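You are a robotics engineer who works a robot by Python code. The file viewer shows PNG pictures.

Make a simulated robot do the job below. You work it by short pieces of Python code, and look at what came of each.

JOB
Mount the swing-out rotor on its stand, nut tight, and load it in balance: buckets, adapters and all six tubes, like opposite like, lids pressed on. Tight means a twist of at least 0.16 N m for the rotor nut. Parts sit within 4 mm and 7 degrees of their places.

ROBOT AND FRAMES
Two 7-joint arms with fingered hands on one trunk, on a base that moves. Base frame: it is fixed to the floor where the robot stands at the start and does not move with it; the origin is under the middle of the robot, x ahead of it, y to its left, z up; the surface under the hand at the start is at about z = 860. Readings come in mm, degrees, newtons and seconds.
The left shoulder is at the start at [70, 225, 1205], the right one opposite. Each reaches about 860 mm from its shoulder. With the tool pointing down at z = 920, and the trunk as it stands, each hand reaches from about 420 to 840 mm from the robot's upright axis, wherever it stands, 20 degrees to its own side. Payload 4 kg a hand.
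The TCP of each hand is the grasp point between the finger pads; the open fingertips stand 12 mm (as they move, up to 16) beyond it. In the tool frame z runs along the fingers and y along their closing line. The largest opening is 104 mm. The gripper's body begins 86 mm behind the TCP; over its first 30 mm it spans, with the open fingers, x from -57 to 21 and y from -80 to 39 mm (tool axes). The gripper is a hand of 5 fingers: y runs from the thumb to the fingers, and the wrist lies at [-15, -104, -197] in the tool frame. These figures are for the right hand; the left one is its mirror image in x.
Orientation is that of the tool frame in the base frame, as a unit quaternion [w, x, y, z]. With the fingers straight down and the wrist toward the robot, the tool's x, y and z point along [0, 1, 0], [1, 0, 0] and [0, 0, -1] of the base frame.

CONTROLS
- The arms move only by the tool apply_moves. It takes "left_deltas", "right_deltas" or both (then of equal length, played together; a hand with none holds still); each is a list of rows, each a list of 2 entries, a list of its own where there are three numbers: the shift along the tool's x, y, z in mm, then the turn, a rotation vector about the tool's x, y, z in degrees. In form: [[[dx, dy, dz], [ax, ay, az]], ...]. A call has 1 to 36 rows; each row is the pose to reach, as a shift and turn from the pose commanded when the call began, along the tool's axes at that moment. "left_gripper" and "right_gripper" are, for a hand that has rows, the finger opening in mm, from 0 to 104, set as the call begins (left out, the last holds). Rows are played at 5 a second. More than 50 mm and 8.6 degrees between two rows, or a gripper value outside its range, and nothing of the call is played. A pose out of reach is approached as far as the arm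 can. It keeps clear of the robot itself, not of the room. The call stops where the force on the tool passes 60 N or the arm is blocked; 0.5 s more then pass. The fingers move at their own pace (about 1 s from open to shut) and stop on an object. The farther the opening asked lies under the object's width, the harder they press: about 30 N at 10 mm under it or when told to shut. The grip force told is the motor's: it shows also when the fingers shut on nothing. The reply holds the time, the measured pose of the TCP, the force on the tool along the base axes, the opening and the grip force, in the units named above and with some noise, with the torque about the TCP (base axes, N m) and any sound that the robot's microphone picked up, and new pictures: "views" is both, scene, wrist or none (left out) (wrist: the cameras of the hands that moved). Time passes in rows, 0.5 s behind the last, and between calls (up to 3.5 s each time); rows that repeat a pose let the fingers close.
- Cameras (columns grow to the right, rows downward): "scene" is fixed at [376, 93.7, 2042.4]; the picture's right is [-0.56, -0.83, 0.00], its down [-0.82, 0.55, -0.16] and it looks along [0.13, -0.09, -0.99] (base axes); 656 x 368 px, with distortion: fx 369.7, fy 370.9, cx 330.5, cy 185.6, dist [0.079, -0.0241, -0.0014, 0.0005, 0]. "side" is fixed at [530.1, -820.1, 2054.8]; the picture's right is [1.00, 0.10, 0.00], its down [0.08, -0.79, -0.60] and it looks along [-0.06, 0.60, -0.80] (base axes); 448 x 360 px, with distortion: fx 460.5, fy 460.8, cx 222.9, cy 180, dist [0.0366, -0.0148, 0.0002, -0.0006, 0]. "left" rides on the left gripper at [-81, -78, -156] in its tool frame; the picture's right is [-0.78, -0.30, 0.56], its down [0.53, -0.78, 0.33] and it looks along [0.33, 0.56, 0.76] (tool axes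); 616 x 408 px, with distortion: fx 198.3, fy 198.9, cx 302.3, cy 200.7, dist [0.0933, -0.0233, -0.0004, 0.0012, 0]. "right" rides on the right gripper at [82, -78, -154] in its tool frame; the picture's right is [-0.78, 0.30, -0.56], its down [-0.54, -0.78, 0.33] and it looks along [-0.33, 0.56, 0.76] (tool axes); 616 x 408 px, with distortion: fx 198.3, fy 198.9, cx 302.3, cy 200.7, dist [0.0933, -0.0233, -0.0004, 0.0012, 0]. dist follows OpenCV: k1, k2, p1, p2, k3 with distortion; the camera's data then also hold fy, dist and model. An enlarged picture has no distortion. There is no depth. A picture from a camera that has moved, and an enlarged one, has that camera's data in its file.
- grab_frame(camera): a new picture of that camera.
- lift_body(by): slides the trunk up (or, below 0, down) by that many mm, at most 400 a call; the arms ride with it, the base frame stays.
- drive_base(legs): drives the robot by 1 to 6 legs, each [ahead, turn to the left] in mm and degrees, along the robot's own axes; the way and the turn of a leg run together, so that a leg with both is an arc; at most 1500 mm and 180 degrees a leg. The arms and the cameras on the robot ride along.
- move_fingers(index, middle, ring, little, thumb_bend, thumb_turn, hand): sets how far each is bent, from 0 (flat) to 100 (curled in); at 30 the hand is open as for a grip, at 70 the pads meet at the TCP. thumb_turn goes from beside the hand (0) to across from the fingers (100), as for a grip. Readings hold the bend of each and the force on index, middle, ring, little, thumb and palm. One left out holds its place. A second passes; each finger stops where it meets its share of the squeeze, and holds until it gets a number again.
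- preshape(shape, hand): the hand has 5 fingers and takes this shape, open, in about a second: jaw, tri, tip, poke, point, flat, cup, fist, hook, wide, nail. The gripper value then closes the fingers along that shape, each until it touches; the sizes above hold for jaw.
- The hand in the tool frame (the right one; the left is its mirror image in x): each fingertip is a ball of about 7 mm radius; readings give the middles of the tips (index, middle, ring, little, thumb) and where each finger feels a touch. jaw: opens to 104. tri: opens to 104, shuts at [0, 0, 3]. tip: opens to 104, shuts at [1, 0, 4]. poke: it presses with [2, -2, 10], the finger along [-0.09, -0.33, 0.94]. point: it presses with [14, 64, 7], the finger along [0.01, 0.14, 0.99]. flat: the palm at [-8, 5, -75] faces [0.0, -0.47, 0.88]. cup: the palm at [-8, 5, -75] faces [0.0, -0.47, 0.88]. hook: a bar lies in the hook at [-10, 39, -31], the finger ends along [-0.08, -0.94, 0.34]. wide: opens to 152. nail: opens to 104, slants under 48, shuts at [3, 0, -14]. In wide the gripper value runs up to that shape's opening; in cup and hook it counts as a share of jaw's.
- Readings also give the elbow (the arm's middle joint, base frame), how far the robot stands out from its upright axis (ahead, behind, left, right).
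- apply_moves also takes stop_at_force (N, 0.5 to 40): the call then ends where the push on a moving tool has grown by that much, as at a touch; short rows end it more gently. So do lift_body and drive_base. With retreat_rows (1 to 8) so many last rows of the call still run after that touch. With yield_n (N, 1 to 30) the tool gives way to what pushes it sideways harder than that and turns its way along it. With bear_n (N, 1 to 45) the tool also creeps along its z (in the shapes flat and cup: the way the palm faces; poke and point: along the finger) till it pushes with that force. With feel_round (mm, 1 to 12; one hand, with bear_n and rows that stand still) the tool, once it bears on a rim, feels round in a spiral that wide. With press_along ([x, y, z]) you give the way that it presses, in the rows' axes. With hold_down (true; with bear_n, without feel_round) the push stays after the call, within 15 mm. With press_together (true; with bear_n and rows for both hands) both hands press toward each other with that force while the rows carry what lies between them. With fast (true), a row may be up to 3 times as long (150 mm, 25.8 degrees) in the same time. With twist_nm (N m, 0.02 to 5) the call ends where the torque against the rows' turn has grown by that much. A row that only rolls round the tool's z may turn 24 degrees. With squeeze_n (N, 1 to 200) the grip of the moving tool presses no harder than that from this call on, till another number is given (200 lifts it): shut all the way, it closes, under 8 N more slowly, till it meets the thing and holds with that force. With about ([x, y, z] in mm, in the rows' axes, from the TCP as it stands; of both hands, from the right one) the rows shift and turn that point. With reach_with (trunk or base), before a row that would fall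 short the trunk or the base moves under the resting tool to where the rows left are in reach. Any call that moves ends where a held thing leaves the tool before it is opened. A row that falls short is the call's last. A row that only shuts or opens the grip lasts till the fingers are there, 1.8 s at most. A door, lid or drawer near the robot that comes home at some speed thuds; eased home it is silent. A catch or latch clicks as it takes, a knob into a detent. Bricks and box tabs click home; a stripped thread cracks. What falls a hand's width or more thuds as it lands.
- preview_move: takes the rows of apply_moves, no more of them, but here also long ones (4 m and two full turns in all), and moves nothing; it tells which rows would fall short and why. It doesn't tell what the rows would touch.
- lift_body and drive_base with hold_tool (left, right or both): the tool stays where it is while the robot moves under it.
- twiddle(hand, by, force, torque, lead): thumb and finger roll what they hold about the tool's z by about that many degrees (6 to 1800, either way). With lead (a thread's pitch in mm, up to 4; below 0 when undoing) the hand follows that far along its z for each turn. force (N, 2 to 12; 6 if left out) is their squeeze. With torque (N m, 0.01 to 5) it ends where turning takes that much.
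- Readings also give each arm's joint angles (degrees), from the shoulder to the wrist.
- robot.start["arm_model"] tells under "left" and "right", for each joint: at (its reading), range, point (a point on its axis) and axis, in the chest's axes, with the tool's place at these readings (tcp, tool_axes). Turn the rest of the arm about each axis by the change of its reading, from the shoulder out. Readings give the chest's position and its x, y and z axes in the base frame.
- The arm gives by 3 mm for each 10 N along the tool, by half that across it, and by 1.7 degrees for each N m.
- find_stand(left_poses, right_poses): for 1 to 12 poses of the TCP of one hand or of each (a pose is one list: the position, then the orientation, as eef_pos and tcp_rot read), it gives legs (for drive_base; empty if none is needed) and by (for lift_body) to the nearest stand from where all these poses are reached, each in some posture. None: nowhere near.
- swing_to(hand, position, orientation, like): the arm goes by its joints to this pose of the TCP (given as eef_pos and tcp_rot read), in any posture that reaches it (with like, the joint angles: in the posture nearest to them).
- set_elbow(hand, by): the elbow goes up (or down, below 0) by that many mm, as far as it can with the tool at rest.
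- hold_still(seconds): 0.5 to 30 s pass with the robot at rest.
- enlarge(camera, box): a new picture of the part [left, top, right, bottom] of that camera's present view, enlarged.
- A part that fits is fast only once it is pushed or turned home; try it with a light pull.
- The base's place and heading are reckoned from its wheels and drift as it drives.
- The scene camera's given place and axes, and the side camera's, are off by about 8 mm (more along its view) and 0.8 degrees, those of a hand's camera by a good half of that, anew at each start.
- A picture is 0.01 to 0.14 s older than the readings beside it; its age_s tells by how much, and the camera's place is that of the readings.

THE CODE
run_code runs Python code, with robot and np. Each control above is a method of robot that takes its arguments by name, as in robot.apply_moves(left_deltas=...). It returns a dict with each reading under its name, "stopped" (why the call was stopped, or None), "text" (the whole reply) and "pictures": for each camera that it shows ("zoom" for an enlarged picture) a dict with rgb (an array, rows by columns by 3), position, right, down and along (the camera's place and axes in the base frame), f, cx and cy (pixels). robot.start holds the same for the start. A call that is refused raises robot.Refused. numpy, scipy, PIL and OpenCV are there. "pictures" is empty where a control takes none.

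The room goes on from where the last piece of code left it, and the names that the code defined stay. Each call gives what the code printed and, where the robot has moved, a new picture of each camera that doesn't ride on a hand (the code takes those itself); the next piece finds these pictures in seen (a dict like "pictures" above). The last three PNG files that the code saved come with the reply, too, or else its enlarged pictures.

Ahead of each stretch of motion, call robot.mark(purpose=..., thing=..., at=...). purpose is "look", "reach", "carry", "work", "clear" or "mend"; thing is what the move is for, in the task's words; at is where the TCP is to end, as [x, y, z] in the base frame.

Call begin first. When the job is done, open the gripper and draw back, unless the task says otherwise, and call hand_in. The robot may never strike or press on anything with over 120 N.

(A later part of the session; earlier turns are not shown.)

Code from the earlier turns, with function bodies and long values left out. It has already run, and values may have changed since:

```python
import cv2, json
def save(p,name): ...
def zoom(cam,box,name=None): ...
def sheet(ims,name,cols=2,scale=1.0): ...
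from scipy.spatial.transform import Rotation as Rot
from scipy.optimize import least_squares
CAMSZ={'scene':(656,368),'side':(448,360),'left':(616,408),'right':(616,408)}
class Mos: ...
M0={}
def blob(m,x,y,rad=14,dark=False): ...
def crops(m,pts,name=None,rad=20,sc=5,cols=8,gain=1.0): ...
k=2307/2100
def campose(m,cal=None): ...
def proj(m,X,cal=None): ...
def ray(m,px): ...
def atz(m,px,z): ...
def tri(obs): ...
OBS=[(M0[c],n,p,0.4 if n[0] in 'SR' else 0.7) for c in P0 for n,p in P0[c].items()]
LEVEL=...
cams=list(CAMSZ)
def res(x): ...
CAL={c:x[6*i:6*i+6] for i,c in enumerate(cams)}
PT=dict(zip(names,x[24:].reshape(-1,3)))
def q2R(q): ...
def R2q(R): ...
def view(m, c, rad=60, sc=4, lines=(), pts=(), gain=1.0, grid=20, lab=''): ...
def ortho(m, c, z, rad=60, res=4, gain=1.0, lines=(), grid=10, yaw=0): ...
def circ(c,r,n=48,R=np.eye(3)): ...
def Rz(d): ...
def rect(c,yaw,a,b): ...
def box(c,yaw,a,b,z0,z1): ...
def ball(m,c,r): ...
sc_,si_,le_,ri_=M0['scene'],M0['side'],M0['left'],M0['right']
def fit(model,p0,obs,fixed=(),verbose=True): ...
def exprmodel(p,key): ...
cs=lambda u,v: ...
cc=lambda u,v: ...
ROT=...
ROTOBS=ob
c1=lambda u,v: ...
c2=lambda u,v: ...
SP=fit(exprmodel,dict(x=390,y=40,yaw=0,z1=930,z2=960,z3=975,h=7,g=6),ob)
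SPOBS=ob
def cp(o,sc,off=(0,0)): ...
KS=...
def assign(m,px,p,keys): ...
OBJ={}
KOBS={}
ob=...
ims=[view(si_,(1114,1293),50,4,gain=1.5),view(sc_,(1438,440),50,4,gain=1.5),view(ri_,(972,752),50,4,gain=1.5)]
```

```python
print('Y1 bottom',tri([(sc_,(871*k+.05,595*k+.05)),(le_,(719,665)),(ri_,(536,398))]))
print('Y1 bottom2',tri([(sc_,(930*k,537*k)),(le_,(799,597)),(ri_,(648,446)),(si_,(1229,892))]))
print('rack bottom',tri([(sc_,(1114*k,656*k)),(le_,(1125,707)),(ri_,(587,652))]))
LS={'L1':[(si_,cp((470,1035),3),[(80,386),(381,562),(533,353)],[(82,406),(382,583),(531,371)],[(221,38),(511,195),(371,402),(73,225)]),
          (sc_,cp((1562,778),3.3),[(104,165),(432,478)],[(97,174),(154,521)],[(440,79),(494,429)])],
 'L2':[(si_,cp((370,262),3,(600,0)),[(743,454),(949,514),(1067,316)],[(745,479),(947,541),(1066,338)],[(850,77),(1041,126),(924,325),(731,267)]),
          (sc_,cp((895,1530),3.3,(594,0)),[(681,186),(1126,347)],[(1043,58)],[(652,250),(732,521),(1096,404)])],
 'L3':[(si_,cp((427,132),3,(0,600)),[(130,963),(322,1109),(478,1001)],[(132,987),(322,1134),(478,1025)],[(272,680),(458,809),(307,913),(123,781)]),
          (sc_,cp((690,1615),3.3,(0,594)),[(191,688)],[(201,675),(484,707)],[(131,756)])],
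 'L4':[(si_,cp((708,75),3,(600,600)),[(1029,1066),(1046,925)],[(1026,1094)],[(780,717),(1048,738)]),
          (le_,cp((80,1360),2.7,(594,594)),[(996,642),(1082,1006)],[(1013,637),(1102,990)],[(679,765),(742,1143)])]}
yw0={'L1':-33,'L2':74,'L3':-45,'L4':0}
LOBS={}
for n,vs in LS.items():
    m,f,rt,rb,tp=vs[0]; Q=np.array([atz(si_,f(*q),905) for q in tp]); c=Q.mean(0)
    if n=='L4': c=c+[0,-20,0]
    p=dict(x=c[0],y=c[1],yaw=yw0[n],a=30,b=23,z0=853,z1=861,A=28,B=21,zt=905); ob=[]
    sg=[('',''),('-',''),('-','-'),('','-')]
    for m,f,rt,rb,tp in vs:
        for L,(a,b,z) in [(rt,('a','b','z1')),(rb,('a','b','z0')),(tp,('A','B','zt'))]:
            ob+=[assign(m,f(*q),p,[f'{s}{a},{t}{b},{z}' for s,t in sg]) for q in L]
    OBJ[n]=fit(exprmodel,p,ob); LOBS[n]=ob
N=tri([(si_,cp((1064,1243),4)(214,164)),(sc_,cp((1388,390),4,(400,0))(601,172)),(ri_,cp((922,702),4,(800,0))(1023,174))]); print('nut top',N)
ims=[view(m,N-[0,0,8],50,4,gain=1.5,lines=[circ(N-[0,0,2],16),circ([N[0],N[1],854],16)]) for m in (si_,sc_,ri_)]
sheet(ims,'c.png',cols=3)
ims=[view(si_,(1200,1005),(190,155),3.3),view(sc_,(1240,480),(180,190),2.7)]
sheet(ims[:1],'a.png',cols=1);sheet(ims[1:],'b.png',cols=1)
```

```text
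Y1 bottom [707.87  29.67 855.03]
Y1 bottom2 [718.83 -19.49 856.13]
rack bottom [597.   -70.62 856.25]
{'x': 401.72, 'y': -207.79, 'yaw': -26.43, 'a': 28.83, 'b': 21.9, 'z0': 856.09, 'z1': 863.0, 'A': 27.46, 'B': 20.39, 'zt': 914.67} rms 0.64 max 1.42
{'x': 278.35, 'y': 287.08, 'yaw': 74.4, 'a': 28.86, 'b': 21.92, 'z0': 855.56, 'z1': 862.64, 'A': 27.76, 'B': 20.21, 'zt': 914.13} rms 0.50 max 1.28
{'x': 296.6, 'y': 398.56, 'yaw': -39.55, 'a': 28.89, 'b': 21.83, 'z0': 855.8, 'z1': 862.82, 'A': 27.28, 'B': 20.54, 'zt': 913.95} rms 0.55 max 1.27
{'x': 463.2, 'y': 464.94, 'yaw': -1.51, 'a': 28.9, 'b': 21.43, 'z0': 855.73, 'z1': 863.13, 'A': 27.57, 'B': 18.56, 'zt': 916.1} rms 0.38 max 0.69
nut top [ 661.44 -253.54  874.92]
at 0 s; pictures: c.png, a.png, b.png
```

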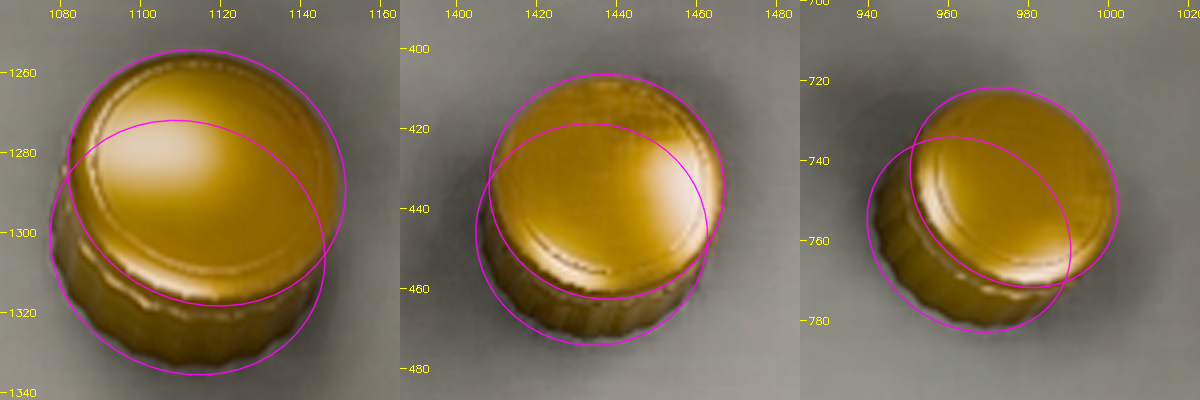

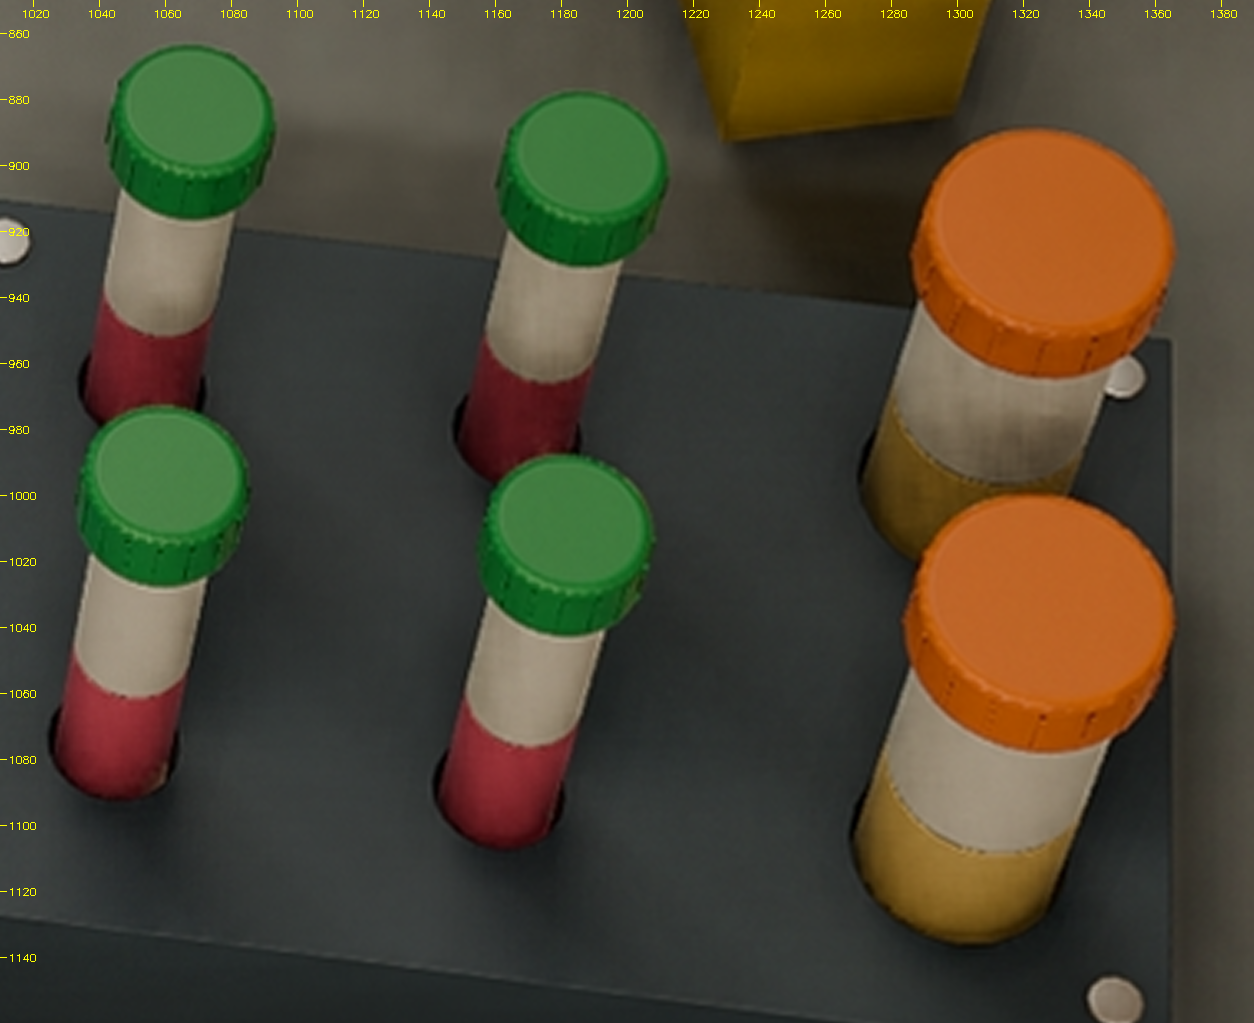

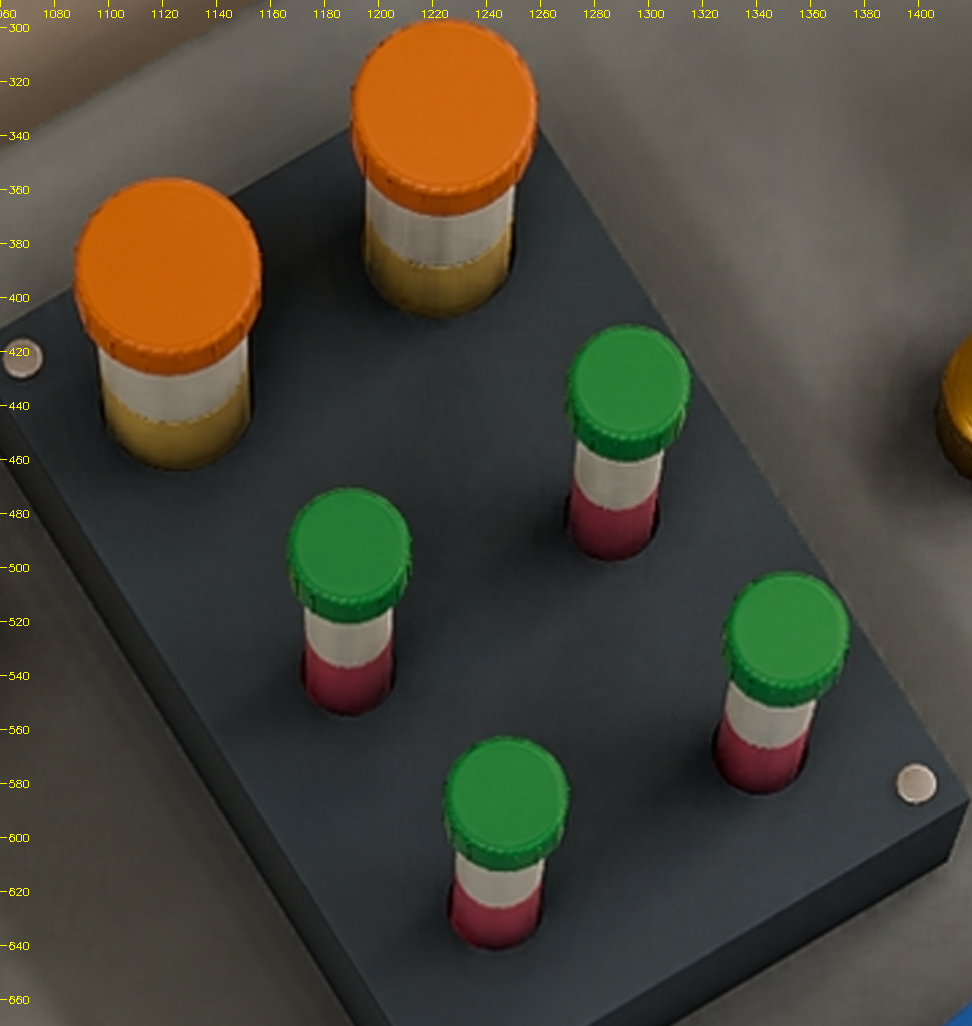

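```python
f1=cp((1010,850),3.3); f2=cp((1060,290),2.7)
TB={'G1':((190,110),(508,793)),'G2':((164,472),(788,628)),'G3':((583,156),(351,543)),'G4':((568,520),(630,379)),'O1':((1044,229),(168,264)),'O2':((1040,602),(445,103))}
for n,(a,b) in TB.items():
    X=tri([(si_,f1(*a)),(sc_,f2(*b))]); OBJ[n]=dict(x=X[0],y=X[1],z=X[2],yaw=0); print(n,X,proj(si_,X)-f1(*a))
print('green cap d',166/3.3*np.linalg.norm(campose(si_)[1]-[627,-104,975])/si_.f*0.99, 'green body',np.linalg.norm(atz(sc_,f2(305,640),930)-atz(sc_,f2(394,640),930)),'or cap',np.linalg.norm(atz(sc_,f2(76,275),965)-atz(sc_,f2(262,275),965)),'or body',np.linalg.norm(atz(sc_,f2(102,385),930)-atz(sc_,f2(249,385),930)),'gr cap',np.linalg.norm(atz(sc_,f2(289,555),970)-atz(sc_,f2(411,555),970)))
S0=robot.start
def tips(rep,h):
    return np.array(rep[h+'_eef_pos'])+np.array(rep[h+'_fingertips'])@q2R(rep[h+'_tcp_rot']).T
ims=[]
for m,h in [(le_,'left'),(ri_,'right'),(si_,'left'),(si_,'right'),(sc_,'right'),(sc_,'left')]:
    T=tips(S0,h)
    for i in (0,4):
        hc=m.cam in('left','right')
        ims.append(view(m,T[i],75 if hc else 45,2.4 if hc else 4,gain=1.5,lines=[ball(m,t,7) for t in T],lab=m.cam+' '+h+str(i)))
sheet(ims,'a.png',cols=4)
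```

```text
G1 [ 625.33 -101.98  976.12] [ 0.55 -0.09]
G2 [ 622.84 -161.85  976.32] [ 0.2  -0.03]
G3 [ 680.45 -104.47  976.41] [ 0.73 -0.13]
G4 [ 677.94 -164.4   976.95] [ 0.5  -0.09]
O1 [ 745.44 -107.07  971.48] [ 0.82 -0.17]
O2 [ 742.99 -167.39  971.  ] [ 1.04 -0.2 ]
green cap d 23.40589149468158 green body 16.97513034149279 or cap 34.716823040988146 or body 28.240945093943054 gr cap 22.487117411686015
at 0 s; pictures: a.png
```

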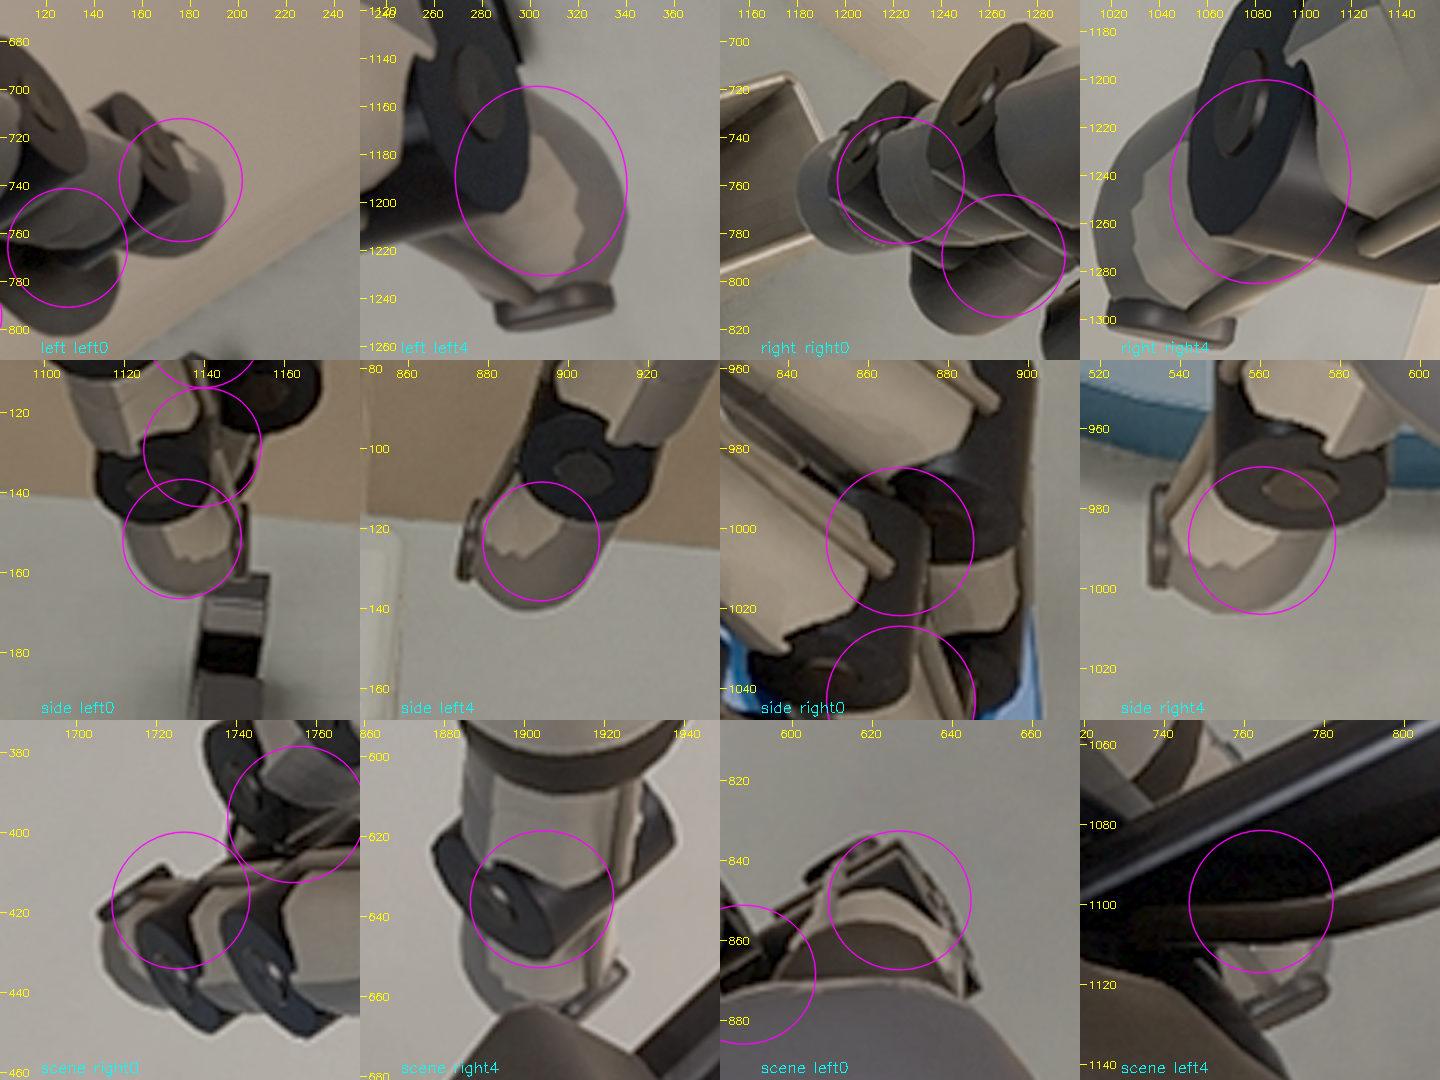

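```python
TIPN={'right':np.array([[5.9,58.2,3.1],[-10.8,59.4,4.2],[-27.9,59.6,0],[-43,57,-19],[0,-59.1,1.8]])}
TIPN['left']=TIPN['right']*[-1,1,1]
TP0={'left':(np.array([574.6,206.8,1158.0]),q2R([-0.0004,0.7071,0.7071,0.0])),'right':(np.array([477.3,-282.3,1149.1]),q2R([0,0.7071,0.7071,0.0003]))}
def tipobs(m,h,i,cell,uv,iref=None):
    hc=m.cam in('left','right'); rad,sc=(75,2.4) if hc else (45,4)
    c=np.round(proj(m,tips(S0,h)[i if iref is None else iref])); return (m,h,i,c-rad+(np.array(uv)-np.array(cell)*360)/sc)
TOBS=[tipobs(le_,'left',0,(0,0),(168,197)),tipobs(le_,'left',1,(0,0),(58,277),0),tipobs(le_,'left',4,(1,0),(541,200)),
tipobs(ri_,'right',0,(2,0),(858,192)),tipobs(ri_,'right',1,(2,0),(968,275),0),tipobs(ri_,'right',4,(3,0),(1180,222)),
tipobs(si_,'left',0,(0,1),(181,539)),tipobs(si_,'left',4,(1,1),(531,553)),tipobs(si_,'right',4,(3,1),(1237,546)),
tipobs(sc_,'right',0,(0,2),(168,940)),tipobs(sc_,'right',4,(1,2),(529,950))]
# known-point observations: (mosaic, 3D point, pixel, sigma px)
KOB=[]
for m,h,i,px in TOBS:
    X=TP0[h][0]+TP0[h][1]@TIPN[h][i]; d=np.linalg.norm(X-m.pos); KOB.append((m,X,px,0.7*m.f/d))
# more tie points
for key in ['h,h,zh','-h,h,zh','-h,-h,zh','h,-h,zh','L,wo,zt','L,wi,zt','L,-wi,zt','L,-wo,zt','wo,L,zt','wi,L,zt','-L,wo,zt']:
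    for m,kk,px in ROTOBS:
        if kk==key: OBS.append((m,'rot'+key,np.array(px),0.6))
LEVEL.append(['rotL,wo,zt','rotL,wi,zt','rotL,-wi,zt','rotL,-wo,zt','rotwo,L,zt','rotwi,L,zt','rot-L,wo,zt'])
g=[]
for n in KOBS:
    for key in ['a,b,zt','-a,b,zt','-a,-b,zt','a,-b,zt']:
        o=[(m,n+key,np.array(px),0.9) for m,kk,px in KOBS[n] if kk==key]
        if len(o)==2: OBS+=o; g.append(n+key)
LEVEL.append(g)
def bundle(verbose=True):
    global CAL,PT
    names=sorted({o[1] for o in OBS})
    for n in names:
        if n not in PT:
            ob=[(o[0],o[2]) for o in OBS if o[1]==n]; PT[n]=tri(ob)
    views=[]
    for o in OBS+KOB:
        if o[0].cam in('left','right') and not any(o[0] is v for v in views): views.append(o[0])
    nv=len(views); idx={n:i for i,n in enumerate(names)}
    groups={}
    for m,n,p,s in OBS: groups.setdefault(id(m),[m,[],[],[]]); g=groups[id(m)]; g[1].append(idx[n]); g[2].append(p); g[3].append(s)
    def res(x):
        cal={c:x[6*i:6*i+6] for i,c in enumerate(cams)}; X=x[24+6*nv:].reshape(-1,3); r=[]
        for i,v in enumerate(views): v.adj=x[24+6*i:30+6*i]; r.append(v.adj/np.r_[[np.radians(VS[0])]*3,[VS[1]]*3])
        for m,ii,pp,ss in groups.values(): r.append(((proj(m,X[ii],cal)-np.array(pp))/np.array(ss)[:,None]).ravel())
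        for m,Xk,p,s in KOB: r.append((proj(m,Xk,cal)-p)/s)
        for c in cams:
            f=1 if c in('scene','side') else .55
            r+=[cal[c][:3]/np.radians(.5*f),cal[c][3:]/(np.array([5,5,8])*f)]
        for g in LEVEL:
            zz=X[[idx[n] for n in g],2]; r.append((zz-zz.mean())/0.15)
        return np.concatenate(r)
    x0=np.r_[np.concatenate([CAL[c] for c in cams]),np.zeros(6*nv),np.concatenate([PT[n] for n in names])]
    sol=least_squares(res,x0,x_scale='jac',loss='soft_l1',f_scale=2); x=sol.x; res(x)
    CAL={c:x[6*i:6*i+6] for i,c in enumerate(cams)}; PT.update(zip(names,x[24+6*nv:].reshape(-1,3)))
    sd=np.sqrt(np.diag(np.linalg.inv(sol.jac.T@sol.jac)))
    if verbose:
        for c in cams: print(c,np.degrees(CAL[c][:3]),CAL[c][3:])
        print('view adj',[(v.cam,np.r_[np.degrees(v.adj[:3]),v.adj[3:]].round(2).tolist()) for v in views])
        for n in ['S1','S2','R1','R4','Y2a','rotL,wo,zt']: print(n,PT[n],sd[24+6*nv+3*idx[n]:][:3])
        print('chi2',2*sol.cost,len(sol.fun)-len(x))
        print('known mm',[(m.cam[:2],((proj(m,X)-p)/m.f*np.linalg.norm(X-m.pos)).round(1).tolist()) for m,X,p,s in KOB])
VS=(0.04,0.25)
bundle()
```

```text
scene [0.5  0.42 0.44] [-4.08 -8.36 -3.47]
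side [0.49 0.18 0.15] [ 1.29 -1.62  4.06]
left [ 0.19 -0.02  0.01] [ 2.37  0.   -6.4 ]
right [-0.21  0.21 -0.07] [ 7.28 -3.65  3.87]
view adj [('left', [-0.0, -0.0, -0.0, -0.01, -0.02, 0.0]), ('right', [-0.01, 0.0, -0.0, 0.04, -0.02, 0.02])]
S1 [474.05 -52.9  875.78] [0.38 0.43 1.09]
S2 [480.63 116.87 875.81] [0.4  0.57 1.09]
R1 [605.56 -81.29 907.33] [0.44 0.37 1.02]
R4 [ 765.02 -191.57  907.32] [0.73 0.46 1.03]
Y2a [421.46 235.26 949.07] [0.48 0.74 0.96]
rotL,wo,zt [820.02 424.87 879.95] [0.91 1.22 1.27]
chi2 71.56789211511136 142
known mm [('le', [0.3, 0.5]), ('le', [1.1, -0.3]), ('le', [-0.5, 0.5]), ('ri', [-0.3, 0.6]), ('ri', [-0.3, -0.3]), ('ri', [1.3, -0.7]), ('si', [0.4, 0.1]), ('si', [0.0, -0.7]), ('si', [0.3, -0.5]), ('sc', [0.1, 0.5]), ('sc', [0.6, -0.3])]
at 0 s; pictures: none, as the robot has not moved
```

```python
def refit(v=True):
    global ROT,SP,NUT
    ROT=fit(exprmodel,ROT,ROTOBS,verbose=v); SP=fit(exprmodel,SP,SPOBS,verbose=v)
    for n in KOBS: OBJ[n]=fit(exprmodel,OBJ[n],KOBS[n],verbose=v)
    for n in LOBS: OBJ[n]=fit(exprmodel,OBJ[n],LOBS[n],verbose=v)
    for n in ['Y1','Y2','B1','B2']:
        Q=np.array([PT[n+c] for c in 'abcd' if n+c in PT]); e=[Q[1]-Q[0],Q[2]-Q[1]]
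        if len(Q)==4: e=[(Q[1]-Q[0]+Q[2]-Q[3])/2,(Q[2]-Q[1]+Q[3]-Q[0])/2]
        c=Q.mean(0) if len(Q)==4 else (Q[0]+Q[2])/2; e.sort(key=np.linalg.norm)
        OBJ[n]=dict(x=c[0],y=c[1],zt=c[2],yaw=(np.degrees(np.arctan2(e[1][1],e[1][0]))+90)%180-90,a=np.linalg.norm(e[1])/2,b=np.linalg.norm(e[0])/2)
        if v: print(n,{k:round(float(x),2) for k,x in OBJ[n].items()})
    f1=cp((1010,850),3.3); f2=cp((1060,290),2.7)
    for n,(a,b) in TB.items():
        X=tri([(si_,f1(*a)),(sc_,f2(*b))]); OBJ[n]=dict(x=X[0],y=X[1],zt=X[2],yaw=0)
        if v: print(n,X)
    NUT=tri([(si_,cp((1064,1243),4)(214,164)),(sc_,cp((1388,390),4,(400,0))(601,172)),(ri_,cp((922,702),4,(800,0))(1023,174))])
    if v: print('nut',NUT)
refit()
C=np.array([SP['x'],SP['y'],0])
print('table corners',[atz(sc_,(np.array(p)+.5)*k-.5,860.5) for p in [(1494,10),(2073,851),(7,865)]],atz(si_,(471,82),860.5))
ims=[view(si_,(790,820),(110,170),2.5,gain=1.4,lines=[circ(C+[0,0,873],140,96),(circ(C+[0,0,861],140,96),1)]),view(si_,(500,900),(110,110),2.5,gain=1.4,lines=[circ(C+[0,0,873],140,96),(circ(C+[0,0,861],140,96),1)])]
sheet(ims,'a.png')
AM=S0['arm_model']
def fk(h,q,chest=1205.1,links=False):
    a=AM[h]; R=np.eye(3); t=np.zeros(3); P=[]; A=[]
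    for i in range(7):
        p=np.array(a['point'][i]); ax=np.array(a['axis'][i]); ax=ax/np.linalg.norm(ax)
        P.append(R@p+t); A.append(R@ax)
        Ri=Rot.from_rotvec(ax*np.radians(q[i]-a['at'][i])).as_matrix()
        t=t+R@(p-Ri@p); R=R@Ri
    X=R@np.array(a['tcp'])+t; Rt=R@np.array(a['tool_axes']).T; o=np.array([0,0,chest])
    return (X+o,Rt,np.array(P)+o,np.array(A)) if links else (X+o,Rt)
for h in AM:
    X,Rt,P,A=fk(h,AM[h]['at'],links=True); print(h,X,np.linalg.norm(P[3]-P[1]),np.linalg.norm(P[5]-P[3]))
```

```text
{'x': 702.92, 'y': 389.35, 'yaw': -2.13, 'h': 7.14, 'zh': 892.38, 'L': 115.71, 'wo': 39.85, 'wi': 30.14, 'zt': 879.93, 'z0': 860.82, 's1': 94.67, 's2': 105.33, 'zs': 867.22, 'c1': 91.27, 'c2': 108.87} rms 0.31 max 0.98
{'x': 392.5, 'y': 35.22, 'yaw': -1.47, 'z1': 922.1, 'z2': 952.29, 'z3': 966.07, 'h': 6.5, 'g': 5.73} rms 0.47 max 1.94
{'x': 707.41, 'y': 132.48, 'yaw': -52.11, 'a': 26.78, 'b': 19.53, 'zt': 935.63, 'P': 39.15, 'zp': 920.14} rms 0.55 max 1.20
{'x': 691.63, 'y': -341.57, 'yaw': -38.72, 'a': 26.75, 'b': 19.69, 'zt': 935.9, 'P': 39.44, 'zp': 920.25} rms 0.68 max 1.77
{'x': 409.07, 'y': -314.38, 'yaw': 41.99, 'a': 26.77, 'b': 19.7, 'zt': 935.78, 'P': 39.52, 'zp': 920.28} rms 0.46 max 0.97
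{'x': 281.13, 'y': -267.57, 'yaw': -2.87, 'a': 26.71, 'b': 19.88, 'zt': 935.62, 'P': 39.58, 'zp': 920.06} rms 0.61 max 1.54
{'x': 404.2, 'y': -210.72, 'yaw': -26.28, 'a': 28.65, 'b': 21.82, 'z0': 862.21, 'z1': 869.1, 'A': 27.31, 'B': 20.18, 'zt': 920.67} rms 0.61 max 1.47
{'x': 279.99, 'y': 281.08, 'yaw': 74.57, 'a': 28.7, 'b': 21.79, 'z0': 860.99, 'z1': 868.07, 'A': 27.6, 'B': 20.11, 'zt': 919.34} rms 0.56 max 1.36
{'x': 297.89, 'y': 392.03, 'yaw': -39.4, 'a': 28.64, 'b': 21.64, 'z0': 861.08, 'z1': 868.03, 'A': 27.09, 'B': 20.39, 'zt': 918.99} rms 0.61 max 1.58
{'x': 463.44, 'y': 457.25, 'yaw': -1.38, 'a': 28.69, 'b': 21.28, 'z0': 862.27, 'z1': 869.65, 'A': 27.27, 'B': 17.56, 'zt': 923.01} rms 0.41 max 1.05
Y1 {'x': 730.97, 'y': 6.91, 'zt': 949.08, 'yaw': -76.44, 'a': 25.53, 'b': 18.52}
Y2 {'x': 391.57, 'y': 245.4, 'zt': 949.08, 'yaw': 17.14, 'a': 25.5, 'b': 18.47}
B1 {'x': 536.61, 'y': -173.18, 'zt': 949.09, 'yaw': -82.44, 'a': 25.12, 'b': 18.28}
B2 {'x': 424.48, 'y': 350.15, 'zt': 949.09, 'yaw': -81.53, 'a': 25.14, 'b': 18.26}
G1 [ 626.33 -104.47  981.32]
G2 [ 624.05 -164.01  981.56]
G3 [ 681.16 -106.73  981.55]
G4 [ 678.87 -166.34  982.11]
O1 [ 745.83 -109.07  976.56]
O2 [ 743.6  -169.06  976.1 ]
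nut [ 662.74 -255.14  880.55]
table corners [array([ 809.72, -498.48,  860.5 ]), array([ 193.24, -474.23,  860.5 ]), array([851.37, 535.36, 860.5 ])] [236.75 558.07 860.5 ]
left [ 574.4  206.6 1158.2] 330.60545972503235 310.57195623558806
right [ 477.1 -282.8 1149.5] 330.54489861439407 310.60825810013483
at 0 s; pictures: a.png
```

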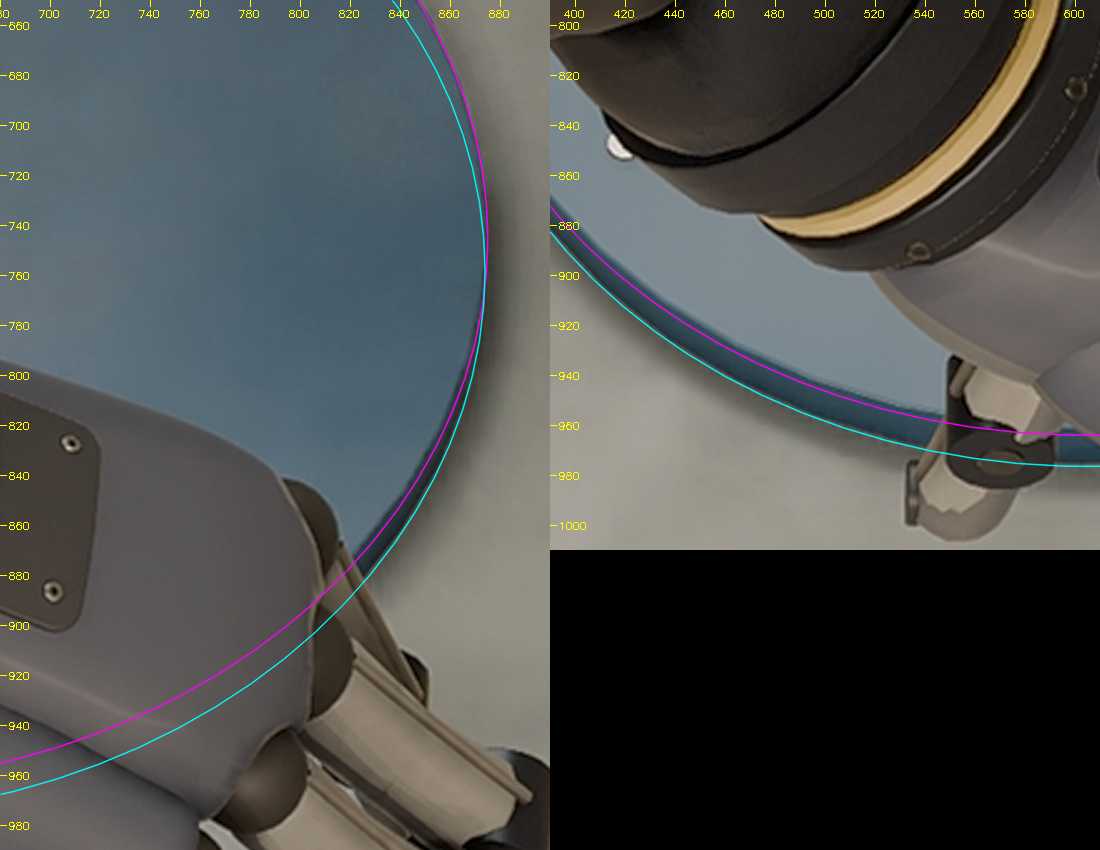

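```python
R0=np.array([[0,1,0],[1,0,0],[0,0,-1.]]).T
def RT(psi,tilt=0,roll=0): return Rz(psi)@R0@Rot.from_euler('x',tilt,degrees=True).as_matrix()@Rot.from_euler('y',roll,degrees=True).as_matrix()
def pose7(p,R): return [float(v) for v in p]+R2q(R)
YAW=-2.3
SLOT={n:C+Rz(YAW)@np.array(v) for n,v in dict(F=[100,0,0],N=[-100,0,0],L=[0,100,0],R=[0,-100,0]).items()}
print(SLOT)
def fs(h,L):
    try:
        r=robot.find_stand(**{h+'_poses':[pose7(p,R) for p,R in L]}); return r['text'].replace('\n','; ')
    except robot.Refused as e: return 'REF '+str(e)
for h,n,psi in [('right','N',-2.3),('left','N',-2.3),('right','N',177.7),('left','N',177.7),('right','N',87.7),('left','N',-92.3),('right','F',-2.3),('left','F',-2.3),('right','R',87.7),('right','L',87.7),('left','L',-92.3),('left','R',-92.3)]:
    print(h,n,psi,fs(h,[(SLOT[n]+[0,0,z],RT(psi)) for z in (935,1060)]))
print(fs('left',[([703,389,872],RT(-2.2)),(C+[0,0,935],RT(-2.3)),(C+[0,0,1000],RT(-2.3))]))
print(fs('left',[([703,389,872],RT(-92.2)),(C+[0,0,935],RT(-92.3)),(C+[0,0,1000],RT(-92.3))]))
```

```text
{'F': array([492.42,  31.21,   0.  ]), 'N': array([292.58,  39.23,   0.  ]), 'L': array([396.51, 135.14,   0.  ]), 'R': array([388.48, -64.7 ,   0.  ])}
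right N -2.3 legs: []; by: 0.0
left N -2.3 legs: [[0.0, -90.0], [-75.0, 0.0], [0.0, 90.0]]; by: 0.0
right N 177.7 legs: []; by: 0.0
left N 177.7 legs: []; by: 0.0
right N 87.7 legs: []; by: 0.0
left N -92.3 legs: []; by: 0.0
right F -2.3 legs: []; by: 0.0
left F -2.3 legs: []; by: 0.0
right R 87.7 legs: []; by: 0.0
right L 87.7 legs: []; by: 0.0
left L -92.3 legs: []; by: 0.0
left R -92.3 legs: []; by: 0.0
legs: [[0.0, 45.0], [106.1, 0.0], [0.0, -45.0]]; by: 0.0
legs: [[0.0, 33.7], [270.4, 0.0], [0.0, -33.7]]; by: 0.0
at 0 s; pictures: scene, side
```

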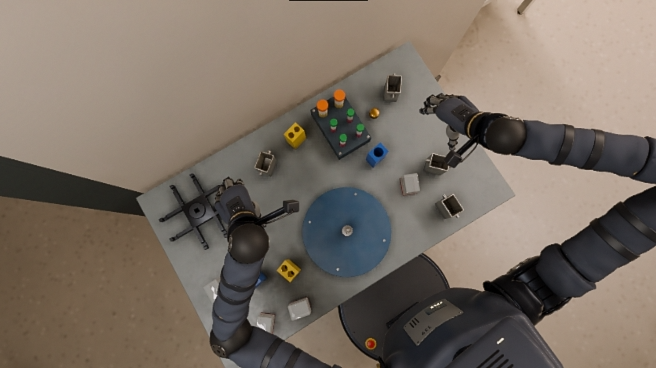

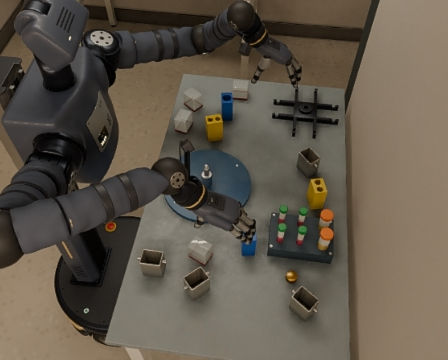

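```python
CMD={h:(TP0[h][0].copy(),TP0[h][1].copy()) for h in TP0}
def torows(h,poses,base=None):
    p0,Rb=base or CMD[h]
    return [[[round(float(v),2) for v in Rb.T@(np.asarray(p)-p0)],[round(float(v),3) for v in np.degrees(Rot.from_matrix(Rb.T@R).as_rotvec())]] for p,R in poses]
def pv(h,poses):
    try: return robot.preview_move(**{h+'_deltas':torows(h,poses)})['text'].replace('\n','; ')
    except robot.Refused as e: return 'REF '+str(e)
print(pv('left',[([703,389,950],RT(-2.2)),([703,389,872],RT(-2.2)),([703,389,1020],RT(-2.2)),(C+[0,0,1020],RT(-2.3)),(C+[0,0,935],RT(-2.3))]))
print(pv('left',[([703,389,950],RT(-2.2)),([703,389,886],RT(-2.2)),([703,389,1020],RT(-2.2)),(C+[0,0,1020],RT(-2.3)),(C+[0,0,935],RT(-2.3))]))
print(pv('left',[([703,389,950],RT(-32.2)),([703,389,886],RT(-32.2)),([703,389,1020],RT(-32.2)),(C+[0,0,1020],RT(-32.3)),(C+[0,0,935],RT(-32.3))]))
print(pv('left',[([703,389,950],RT(-2.2)),([703,389,872],RT(-2.2)),([703,389,1020],RT(-2.2)),(C+[0,0,1020],RT(-92.3)),(C+[0,0,935],RT(-92.3))]))
def ik(h,p,R,q0,chest=1205.1,elbow=None,it=60):
    q=np.array(q0,float); lo,hi=np.array(AM[h]['range']).T
    for _ in range(it):
        X,Rt,P,A=fk(h,q,chest,True)
        e=np.r_[np.asarray(p)-X,300*Rot.from_matrix(R@Rt.T).as_rotvec()]
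        if np.linalg.norm(e)<0.05: break
        J=np.vstack([np.cross(A,X-P).T,300*A.T])
        dq=np.degrees(J.T@np.linalg.solve(J@J.T+100*np.eye(6),e)); m=np.abs(dq).max()
        q=q+dq*min(1,15/m)
    return q,np.linalg.norm(e)
def family(h,p,R,chest=1205.1,q0=None,n=72):
    # walk the self-motion both ways
    q,e=ik(h,p,R,AM[h]['at'] if q0 is None else q0,chest)
    if e>1: return []
    out=[]; lo,hi=np.array(AM[h]['range']).T
    for sgn in (1,-1):
        qq=q.copy(); prev=None
        for i in range(n//2):
            X,Rt,P,A=fk(h,qq,chest,True); J=np.vstack([np.cross(A,X-P).T,300*A.T]); v=np.linalg.svd(J)[2][-1]
            if prev is None: v=v*np.sign(v[np.argmax(abs(v))])*sgn
            else: v=v*np.sign(v@prev)
            prev=v; qq,e=ik(h,p,R,qq+v*8,chest,it=6); w=(qq+180)%360-180
            out.append((min((w-lo).min(),(hi-w).min()),w.copy(),fk(h,qq,chest,True)[2][3]))
    return out
def best(h,p,R,chest=1205.1,q0=None):
    f=family(h,p,R,chest,q0)
    if not f: return 'out of reach'
    b=max(f,key=lambda t:t[0]); return 'margin %.0f q %s elbow %s'%(b[0],b[1].round(0),b[2].round(0))
for ch in (1205,1105,1305):
    print(ch,best('left',[703,389,872],RT(-2.2),ch)); print(ch,best('left',C+[0,0,935],RT(-2.2),ch))
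```

```text
every row is in reach; left fingertips at the last pose, as now bent (base frame): [[450.0, 26.0, 932.0], [452.0, 43.0, 931.0], [454.0, 60.0, 935.0], [451.0, 75.0, 954.0], [334.0, 37.0, 933.0]]
every row is in reach; left fingertips at the last pose, as now bent (base frame): [[450.0, 26.0, 932.0], [452.0, 43.0, 931.0], [454.0, 60.0, 935.0], [451.0, 75.0, 954.0], [334.0, 37.0, 933.0]]
every row is in reach; left fingertips at the last pose, as now bent (base frame): [[439.0, -1.0, 932.0], [448.0, 12.0, 931.0], [458.0, 26.0, 935.0], [464.0, 41.0, 954.0], [343.0, 66.0, 933.0]]
every row is in reach; left fingertips at the last pose, as now bent (base frame): [[384.0, -23.0, 932.0], [401.0, -25.0, 931.0], [418.0, -26.0, 935.0], [433.0, -24.0, 954.0], [395.0, 94.0, 933.0]]
1205 margin 57 q [ 54.  40. -44.  59.  53. -56.   6.] elbow [ 289.  428. 1064.]
1205 margin 10 q [  77.   27.  -95.  134.   38. -100.  102.] elbow [ 366.  355. 1136.]
1105 margin 62 q [ 83.  50. -84.  65.  76. -53.  16.] elbow [ 294.  466. 1079.]
1105 margin 8 q [103.  26. -96. 136.  63. -93. 108.] elbow [ 367.  352. 1174.]
1305 margin 42 q [ 43.  21.  -4.  44.  28. -53. -17.] elbow [ 297.  339. 1094.]
1305 margin 18 q [ -3.  -1. -36. 126. -22. -92.  26.] elbow [ 68. 207. 975.]
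at 0 s; pictures: scene, side
```

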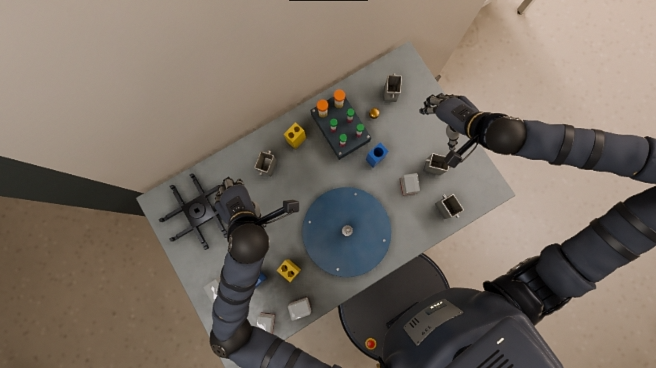

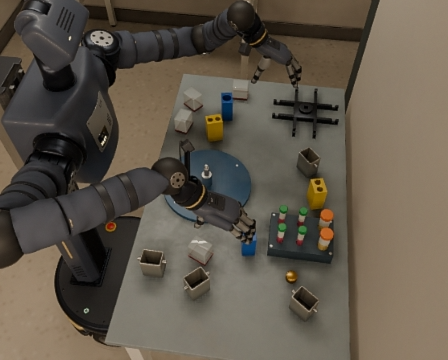

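```python
from scipy.spatial.transform import Slerp
LOG=[]; LAST={'r':S0}
def ang(Ra,Rb): return np.degrees(np.linalg.norm(Rot.from_matrix(Ra.T@Rb).as_rotvec()))
def path(start,wps,v=42,w=7.5,blend=40,v0=12,v1=8,acc=12,slow=None):
    # start/wps: (p,R). Rounded polyline, eased; returns poses, one per row
    P=[np.array(start[0],float)]+[np.array(p,float) for p,_ in wps]; Rs=[start[1]]+[R for _,R in wps]
    rv=[np.zeros(3)]
    for i in range(1,len(P)): rv.append(Rot.from_matrix(Rs[i]@Rs[i-1].T).as_rotvec())
    L=[max(np.linalg.norm(P[i+1]-P[i]),np.degrees(np.linalg.norm(rv[i+1]))*v/w,1e-6) for i in range(len(P)-1)]
    def at(u):
        i=min(int(u),len(P)-2); f=u-i; return P[i]+f*(P[i+1]-P[i])
    def rot(u):
        i=min(int(u),len(P)-2); f=u-i; return Rot.from_rotvec(rv[i+1]*f).as_matrix()@Rs[i]
    bl=[blend]*(len(P)-2) if np.isscalar(blend) else list(blend)
    D=[]; u0=0
    for i in range(1,len(P)):
        if i<len(P)-1:
            d0=min(bl[i-1],np.linalg.norm(P[i]-P[i-1])*(0.5 if i>1 else 0.95)); d1=min(bl[i-1],np.linalg.norm(P[i+1]-P[i])*(0.5 if i<len(P)-2 else 0.95))
            a=i-d0/max(np.linalg.norm(P[i]-P[i-1]),1e-6); b=i+d1/max(np.linalg.norm(P[i+1]-P[i]),1e-6); a=max(a,u0)
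        else: a=i
        for u in np.linspace(u0,a,60): D.append((at(u),rot(u)))
        if i<len(P)-1:
            Ra,Rm,Rb=rot(a),rot(i),rot(b)
            for t in np.linspace(0,1,40):
                p=(1-t)**2*at(a)+2*t*(1-t)*P[i]+t*t*at(b)
                r=(1-t)**2*Rot.from_matrix(Ra@Rm.T).as_rotvec()+t*t*Rot.from_matrix(Rb@Rm.T).as_rotvec()
                D.append((p,Rot.from_rotvec(r).as_matrix()@Rm))
            u0=b
    ds=np.array([max(np.linalg.norm(D[i+1][0]-D[i][0]),ang(D[i][1],D[i+1][1])*v/w,1e-9) for i in range(len(D)-1)])
    s=np.r_[0,np.cumsum(ds)]; sm=(s[1:]+s[:-1])/2
    vel=np.minimum(v,np.minimum(np.sqrt(v0**2+2*acc*sm),np.sqrt(v1**2+2*acc*0.7*(s[-1]-sm))))
    if slow: vel=np.minimum(vel,[slow(D[i][0],sm[i],s[-1]-sm[i]) for i in range(len(sm))])
    t=np.r_[0,np.cumsum(ds/vel)]; n=max(1,int(np.ceil(t[-1]))); out=[]
    for tt in np.linspace(0,t[-1],n+1)[1:]:
        i=min(np.searchsorted(t,tt,side='right')-1,len(ds)-1); f=(tt-t[i])/max(t[i+1]-t[i],1e-12)
        R=Rot.from_rotvec(f*Rot.from_matrix(D[i+1][1]@D[i][1].T).as_rotvec()).as_matrix()@D[i][1]
        out.append((D[i][0]+f*(D[i+1][0]-D[i][0]),R))
    out[-1]=(P[-1],Rs[-1]); return out
def meas(h,r=None):
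    r=r or LAST['r']; return np.array(r[h+'_eef_pos']),q2R(r[h+'_tcp_rot'])
def psi_of(R): return np.degrees(np.arctan2(R[1,1],R[0,1]))
def brief(r,hs,tipsout=False):
    std={'time','stopped','text','pictures','trunk travel left (down, up)','robot x, y, heading','stands out','chest position','chest axes'}
    ex=[l for l in r['text'].split('\n') if not (l.split(':')[0] in std or l.split(':')[0] in [a+'_'+b for a in('left','right') for b in('eef_pos','tcp_rot','wrist_force','moment','gripper_width','gripper_force','shape','bend','finger forces','fingertips','joint angles','elbow')])]
    print('t',r.get('time'),'stopped:',r['stopped'],'chest',r.get('chest position'),ex)
    for h in hs:
        p,R=meas(h,r); e=np.degrees(Rot.from_matrix(R@CMD[h][1].T).as_rotvec())
        print(' ',h,p,'dp',p-CMD[h][0],'psi %.1f'%psi_of(R),'dR',e,'F',r[h+'_wrist_force'],'M',r[h+'_moment'],'w',r[h+'_gripper_width'],'g',r[h+'_gripper_force'],'ff',r[h+'_finger forces'],'q',r[h+'_joint angles'],'elb',r[h+'_elbow'])
        if tipsout: print('  tips',r[h+'_fingertips'],r[h+'_bend'])
def run(L=None,R=None,tipsout=False,quiet=False,**kw):
    ps={h:x for h,x in(('left',L),('right',R)) if x}
    n=max(len(x) for x in ps.values())
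    for h in ps: ps[h]=list(ps[h])+[ps[h][-1]]*(n-len(ps[h]))
    r=robot.apply_moves(**{h+'_deltas':torows(h,x) for h,x in ps.items()},**kw)
    LAST['r']=r; LOG.append({a:b for a,b in r.items() if a!='pictures'})
    for h in ps: CMD[h]=(np.array(ps[h][-1][0],float),ps[h][-1][1])
    if not quiet or r['stopped']: brief(r,ps,tipsout)
    return r
def go(h,wps,grip=None,pre=0,post=0,tipsout=False,kw={},**pk):
    ps=[CMD[h]]*pre+path(CMD[h],wps,**pk); ps+=[ps[-1]]*post
    k2=dict(kw)
    if grip is not None: k2[h+'_gripper']=grip
    return run(**{'L' if h=='left' else 'R':ps},tipsout=tipsout,**k2)
def other(r,hs,tipsout=True):
    LAST['r']=r; LOG.append({a:b for a,b in r.items() if a!='pictures'}); brief(r,hs,tipsout)
robot.mark(purpose='reach',thing='rotor',at=[703,389,872])
other(robot.preshape(shape='tri',hand='left'),['left'])
```

```text
t 0.9 stopped: None chest [0.6, 0.3, 1205.1] []
  left [ 574.3  207.3 1157.8] dp [-0.3  0.5 -0.2] psi 0.0 dR [0.05 0.05 0.  ] F [0.3, -0.1, 0.6] M [-0.01, 0.01, -0.02] w 102.0 g 0.1 ff [0.0, 0.0, 0.1, 0.1, 0.0, 0.0] q [73.0, 34.7, -36.9, 103.6, 50.2, -110.2, 40.9] elb [341.1, 405.2, 1136.9]
  tips [[-8.2, 57.8, 3.1], [9.6, 59.0, 3.9], [24.8, -8.7, -49.9], [35.8, -9.1, -55.0], [0.6, -58.2, 1.7]] [31.0, 30.0, 92.0, 92.0, 30.0, 97.0]
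at 1 s; pictures: scene, side
```

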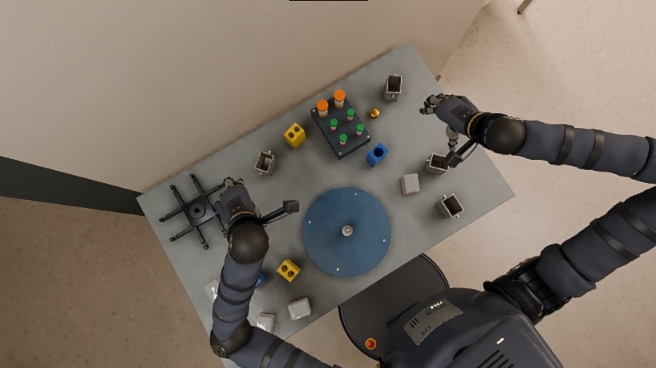

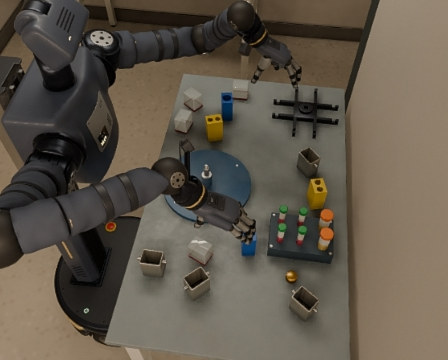

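```python
def window(cam,X,rad_mm,k=6,near=None):
    # mosaic of the part of the camera's view round the 3D point X
    pic=robot.grab_frame(camera=cam)['pictures'][cam]
    R=np.array([pic['right'],pic['down'],pic['along']]); X=np.atleast_2d(np.asarray(X,float))
    c=CAL[cam]; p=pic['position']+R.T@c[3:]; R=Rot.from_rotvec(c[:3]).as_matrix()@R
    S=np.concatenate([X+rad_mm*np.array(d) for d in[(1,0,0),(-1,0,0),(0,1,0),(0,-1,0),(0,0,1),(0,0,-1),(.7,.7,0),(-.7,.7,0),(.7,-.7,0),(-.7,-.7,0)]])
    q=(S-p)@R.T; K=np.array([[pic['f'],0,pic['cx']],[0,pic['fy'],pic['cy']],[0,0,1]])
    uv=cv2.projectPoints(q,np.zeros(3),np.zeros(3),K,np.array(pic['dist']))[0][:,0]
    W,H=CAMSZ[cam]; lo=np.clip(uv.min(0),0,[W,H]); hi=np.clip(uv.max(0),0,[W,H])
    m=Mos(cam,[lo[0],lo[1],hi[0],hi[1]],k=k); m.cmd={h:(CMD[h][0].copy(),CMD[h][1].copy()) for h in CMD}; m.read={a:b for a,b in LAST['r'].items() if a not in('pictures','text')}
    return m
def rotor_lines(p):
    Lq=[]; T=lambda P:np.array(P,float)@Rz(p['yaw']).T+[p['x'],p['y'],0]
    for a in range(4):
        for s in(1,-1):
            for P in ([[p['wo'],s*p['wi'],p['zt']],[p['c1'],s*p['wi'],p['zt']],[p['c1'],s*p['wo'],p['zt']],[p['wo'],s*p['wo'],p['zt']]],
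                      [[p['c2'],s*p['wi'],p['zt']],[p['L'],s*p['wi'],p['zt']],[p['L'],s*p['wo'],p['zt']],[p['c2'],s*p['wo'],p['zt']],[p['c2'],s*p['wi'],p['zt']]]):
                Lq.append(T(np.array(P)@Rz(90*a).T))
        Lq.append(T(np.array([[p['wo'],-p['wi'],p['zt']],[p['wo'],p['wi'],p['zt']]])@Rz(90*a).T))
    Lq+=[rect([p['x'],p['y'],p['zh']],p['yaw'],2*p['h'],2*p['h']),circ([p['x'],p['y'],p['zh']],23.5)]
    return Lq
rp=np.array([ROT['x'],ROT['y'],0])
r=go('left',[(rp+[0,0,975],RT(-2.2)),(rp+[0,0,912],RT(-2.2))],grip=104,blend=60,tipsout=True)
m=window('left',rp+[0,0,880],110,k=4); V1=m
print(m.pos,m.n)
T=tips(r,'left')
sheet([view(m,rp+[0,0,880],(430,430),1.5,gain=1.8,lines=rotor_lines(ROT)+[(ball(m,t,7),1) for t in T[[0,1,4]]],grid=50)],'a.png',cols=1)
```

```text
t 3.6 stopped: None chest [-0.1, -0.5, 1205.7] ["left joints allow a turn about the tool's z of: [40.0, -90.0]"]
  left [704.8 389.6 910.5] dp [ 1.88  0.25 -1.5 ] psi -2.1 dR [-0.33 -0.16  0.09] F [0.4, 0.0, 1.1] M [0.03, 0.02, 0.02] w 102.0 g 0.0 ff [0.0, 0.1, 0.0, 0.1, 0.0, 0.0] q [54.7, 39.8, -37.2, 62.2, 50.3, -62.7, 4.9] elb [292.0, 426.1, 1066.7]
  tips [[-8.2, 57.8, 3.1], [9.6, 59.0, 3.9], [25.0, -7.6, -55.1], [37.1, -8.6, -62.4], [-0.1, -59.1, 1.6]] [31.0, 30.0, 95.0, 96.0, 30.0, 97.0]
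[ 622.9  311.5 1065.8] 6
at 4 s; pictures: scene, side, a.png
```

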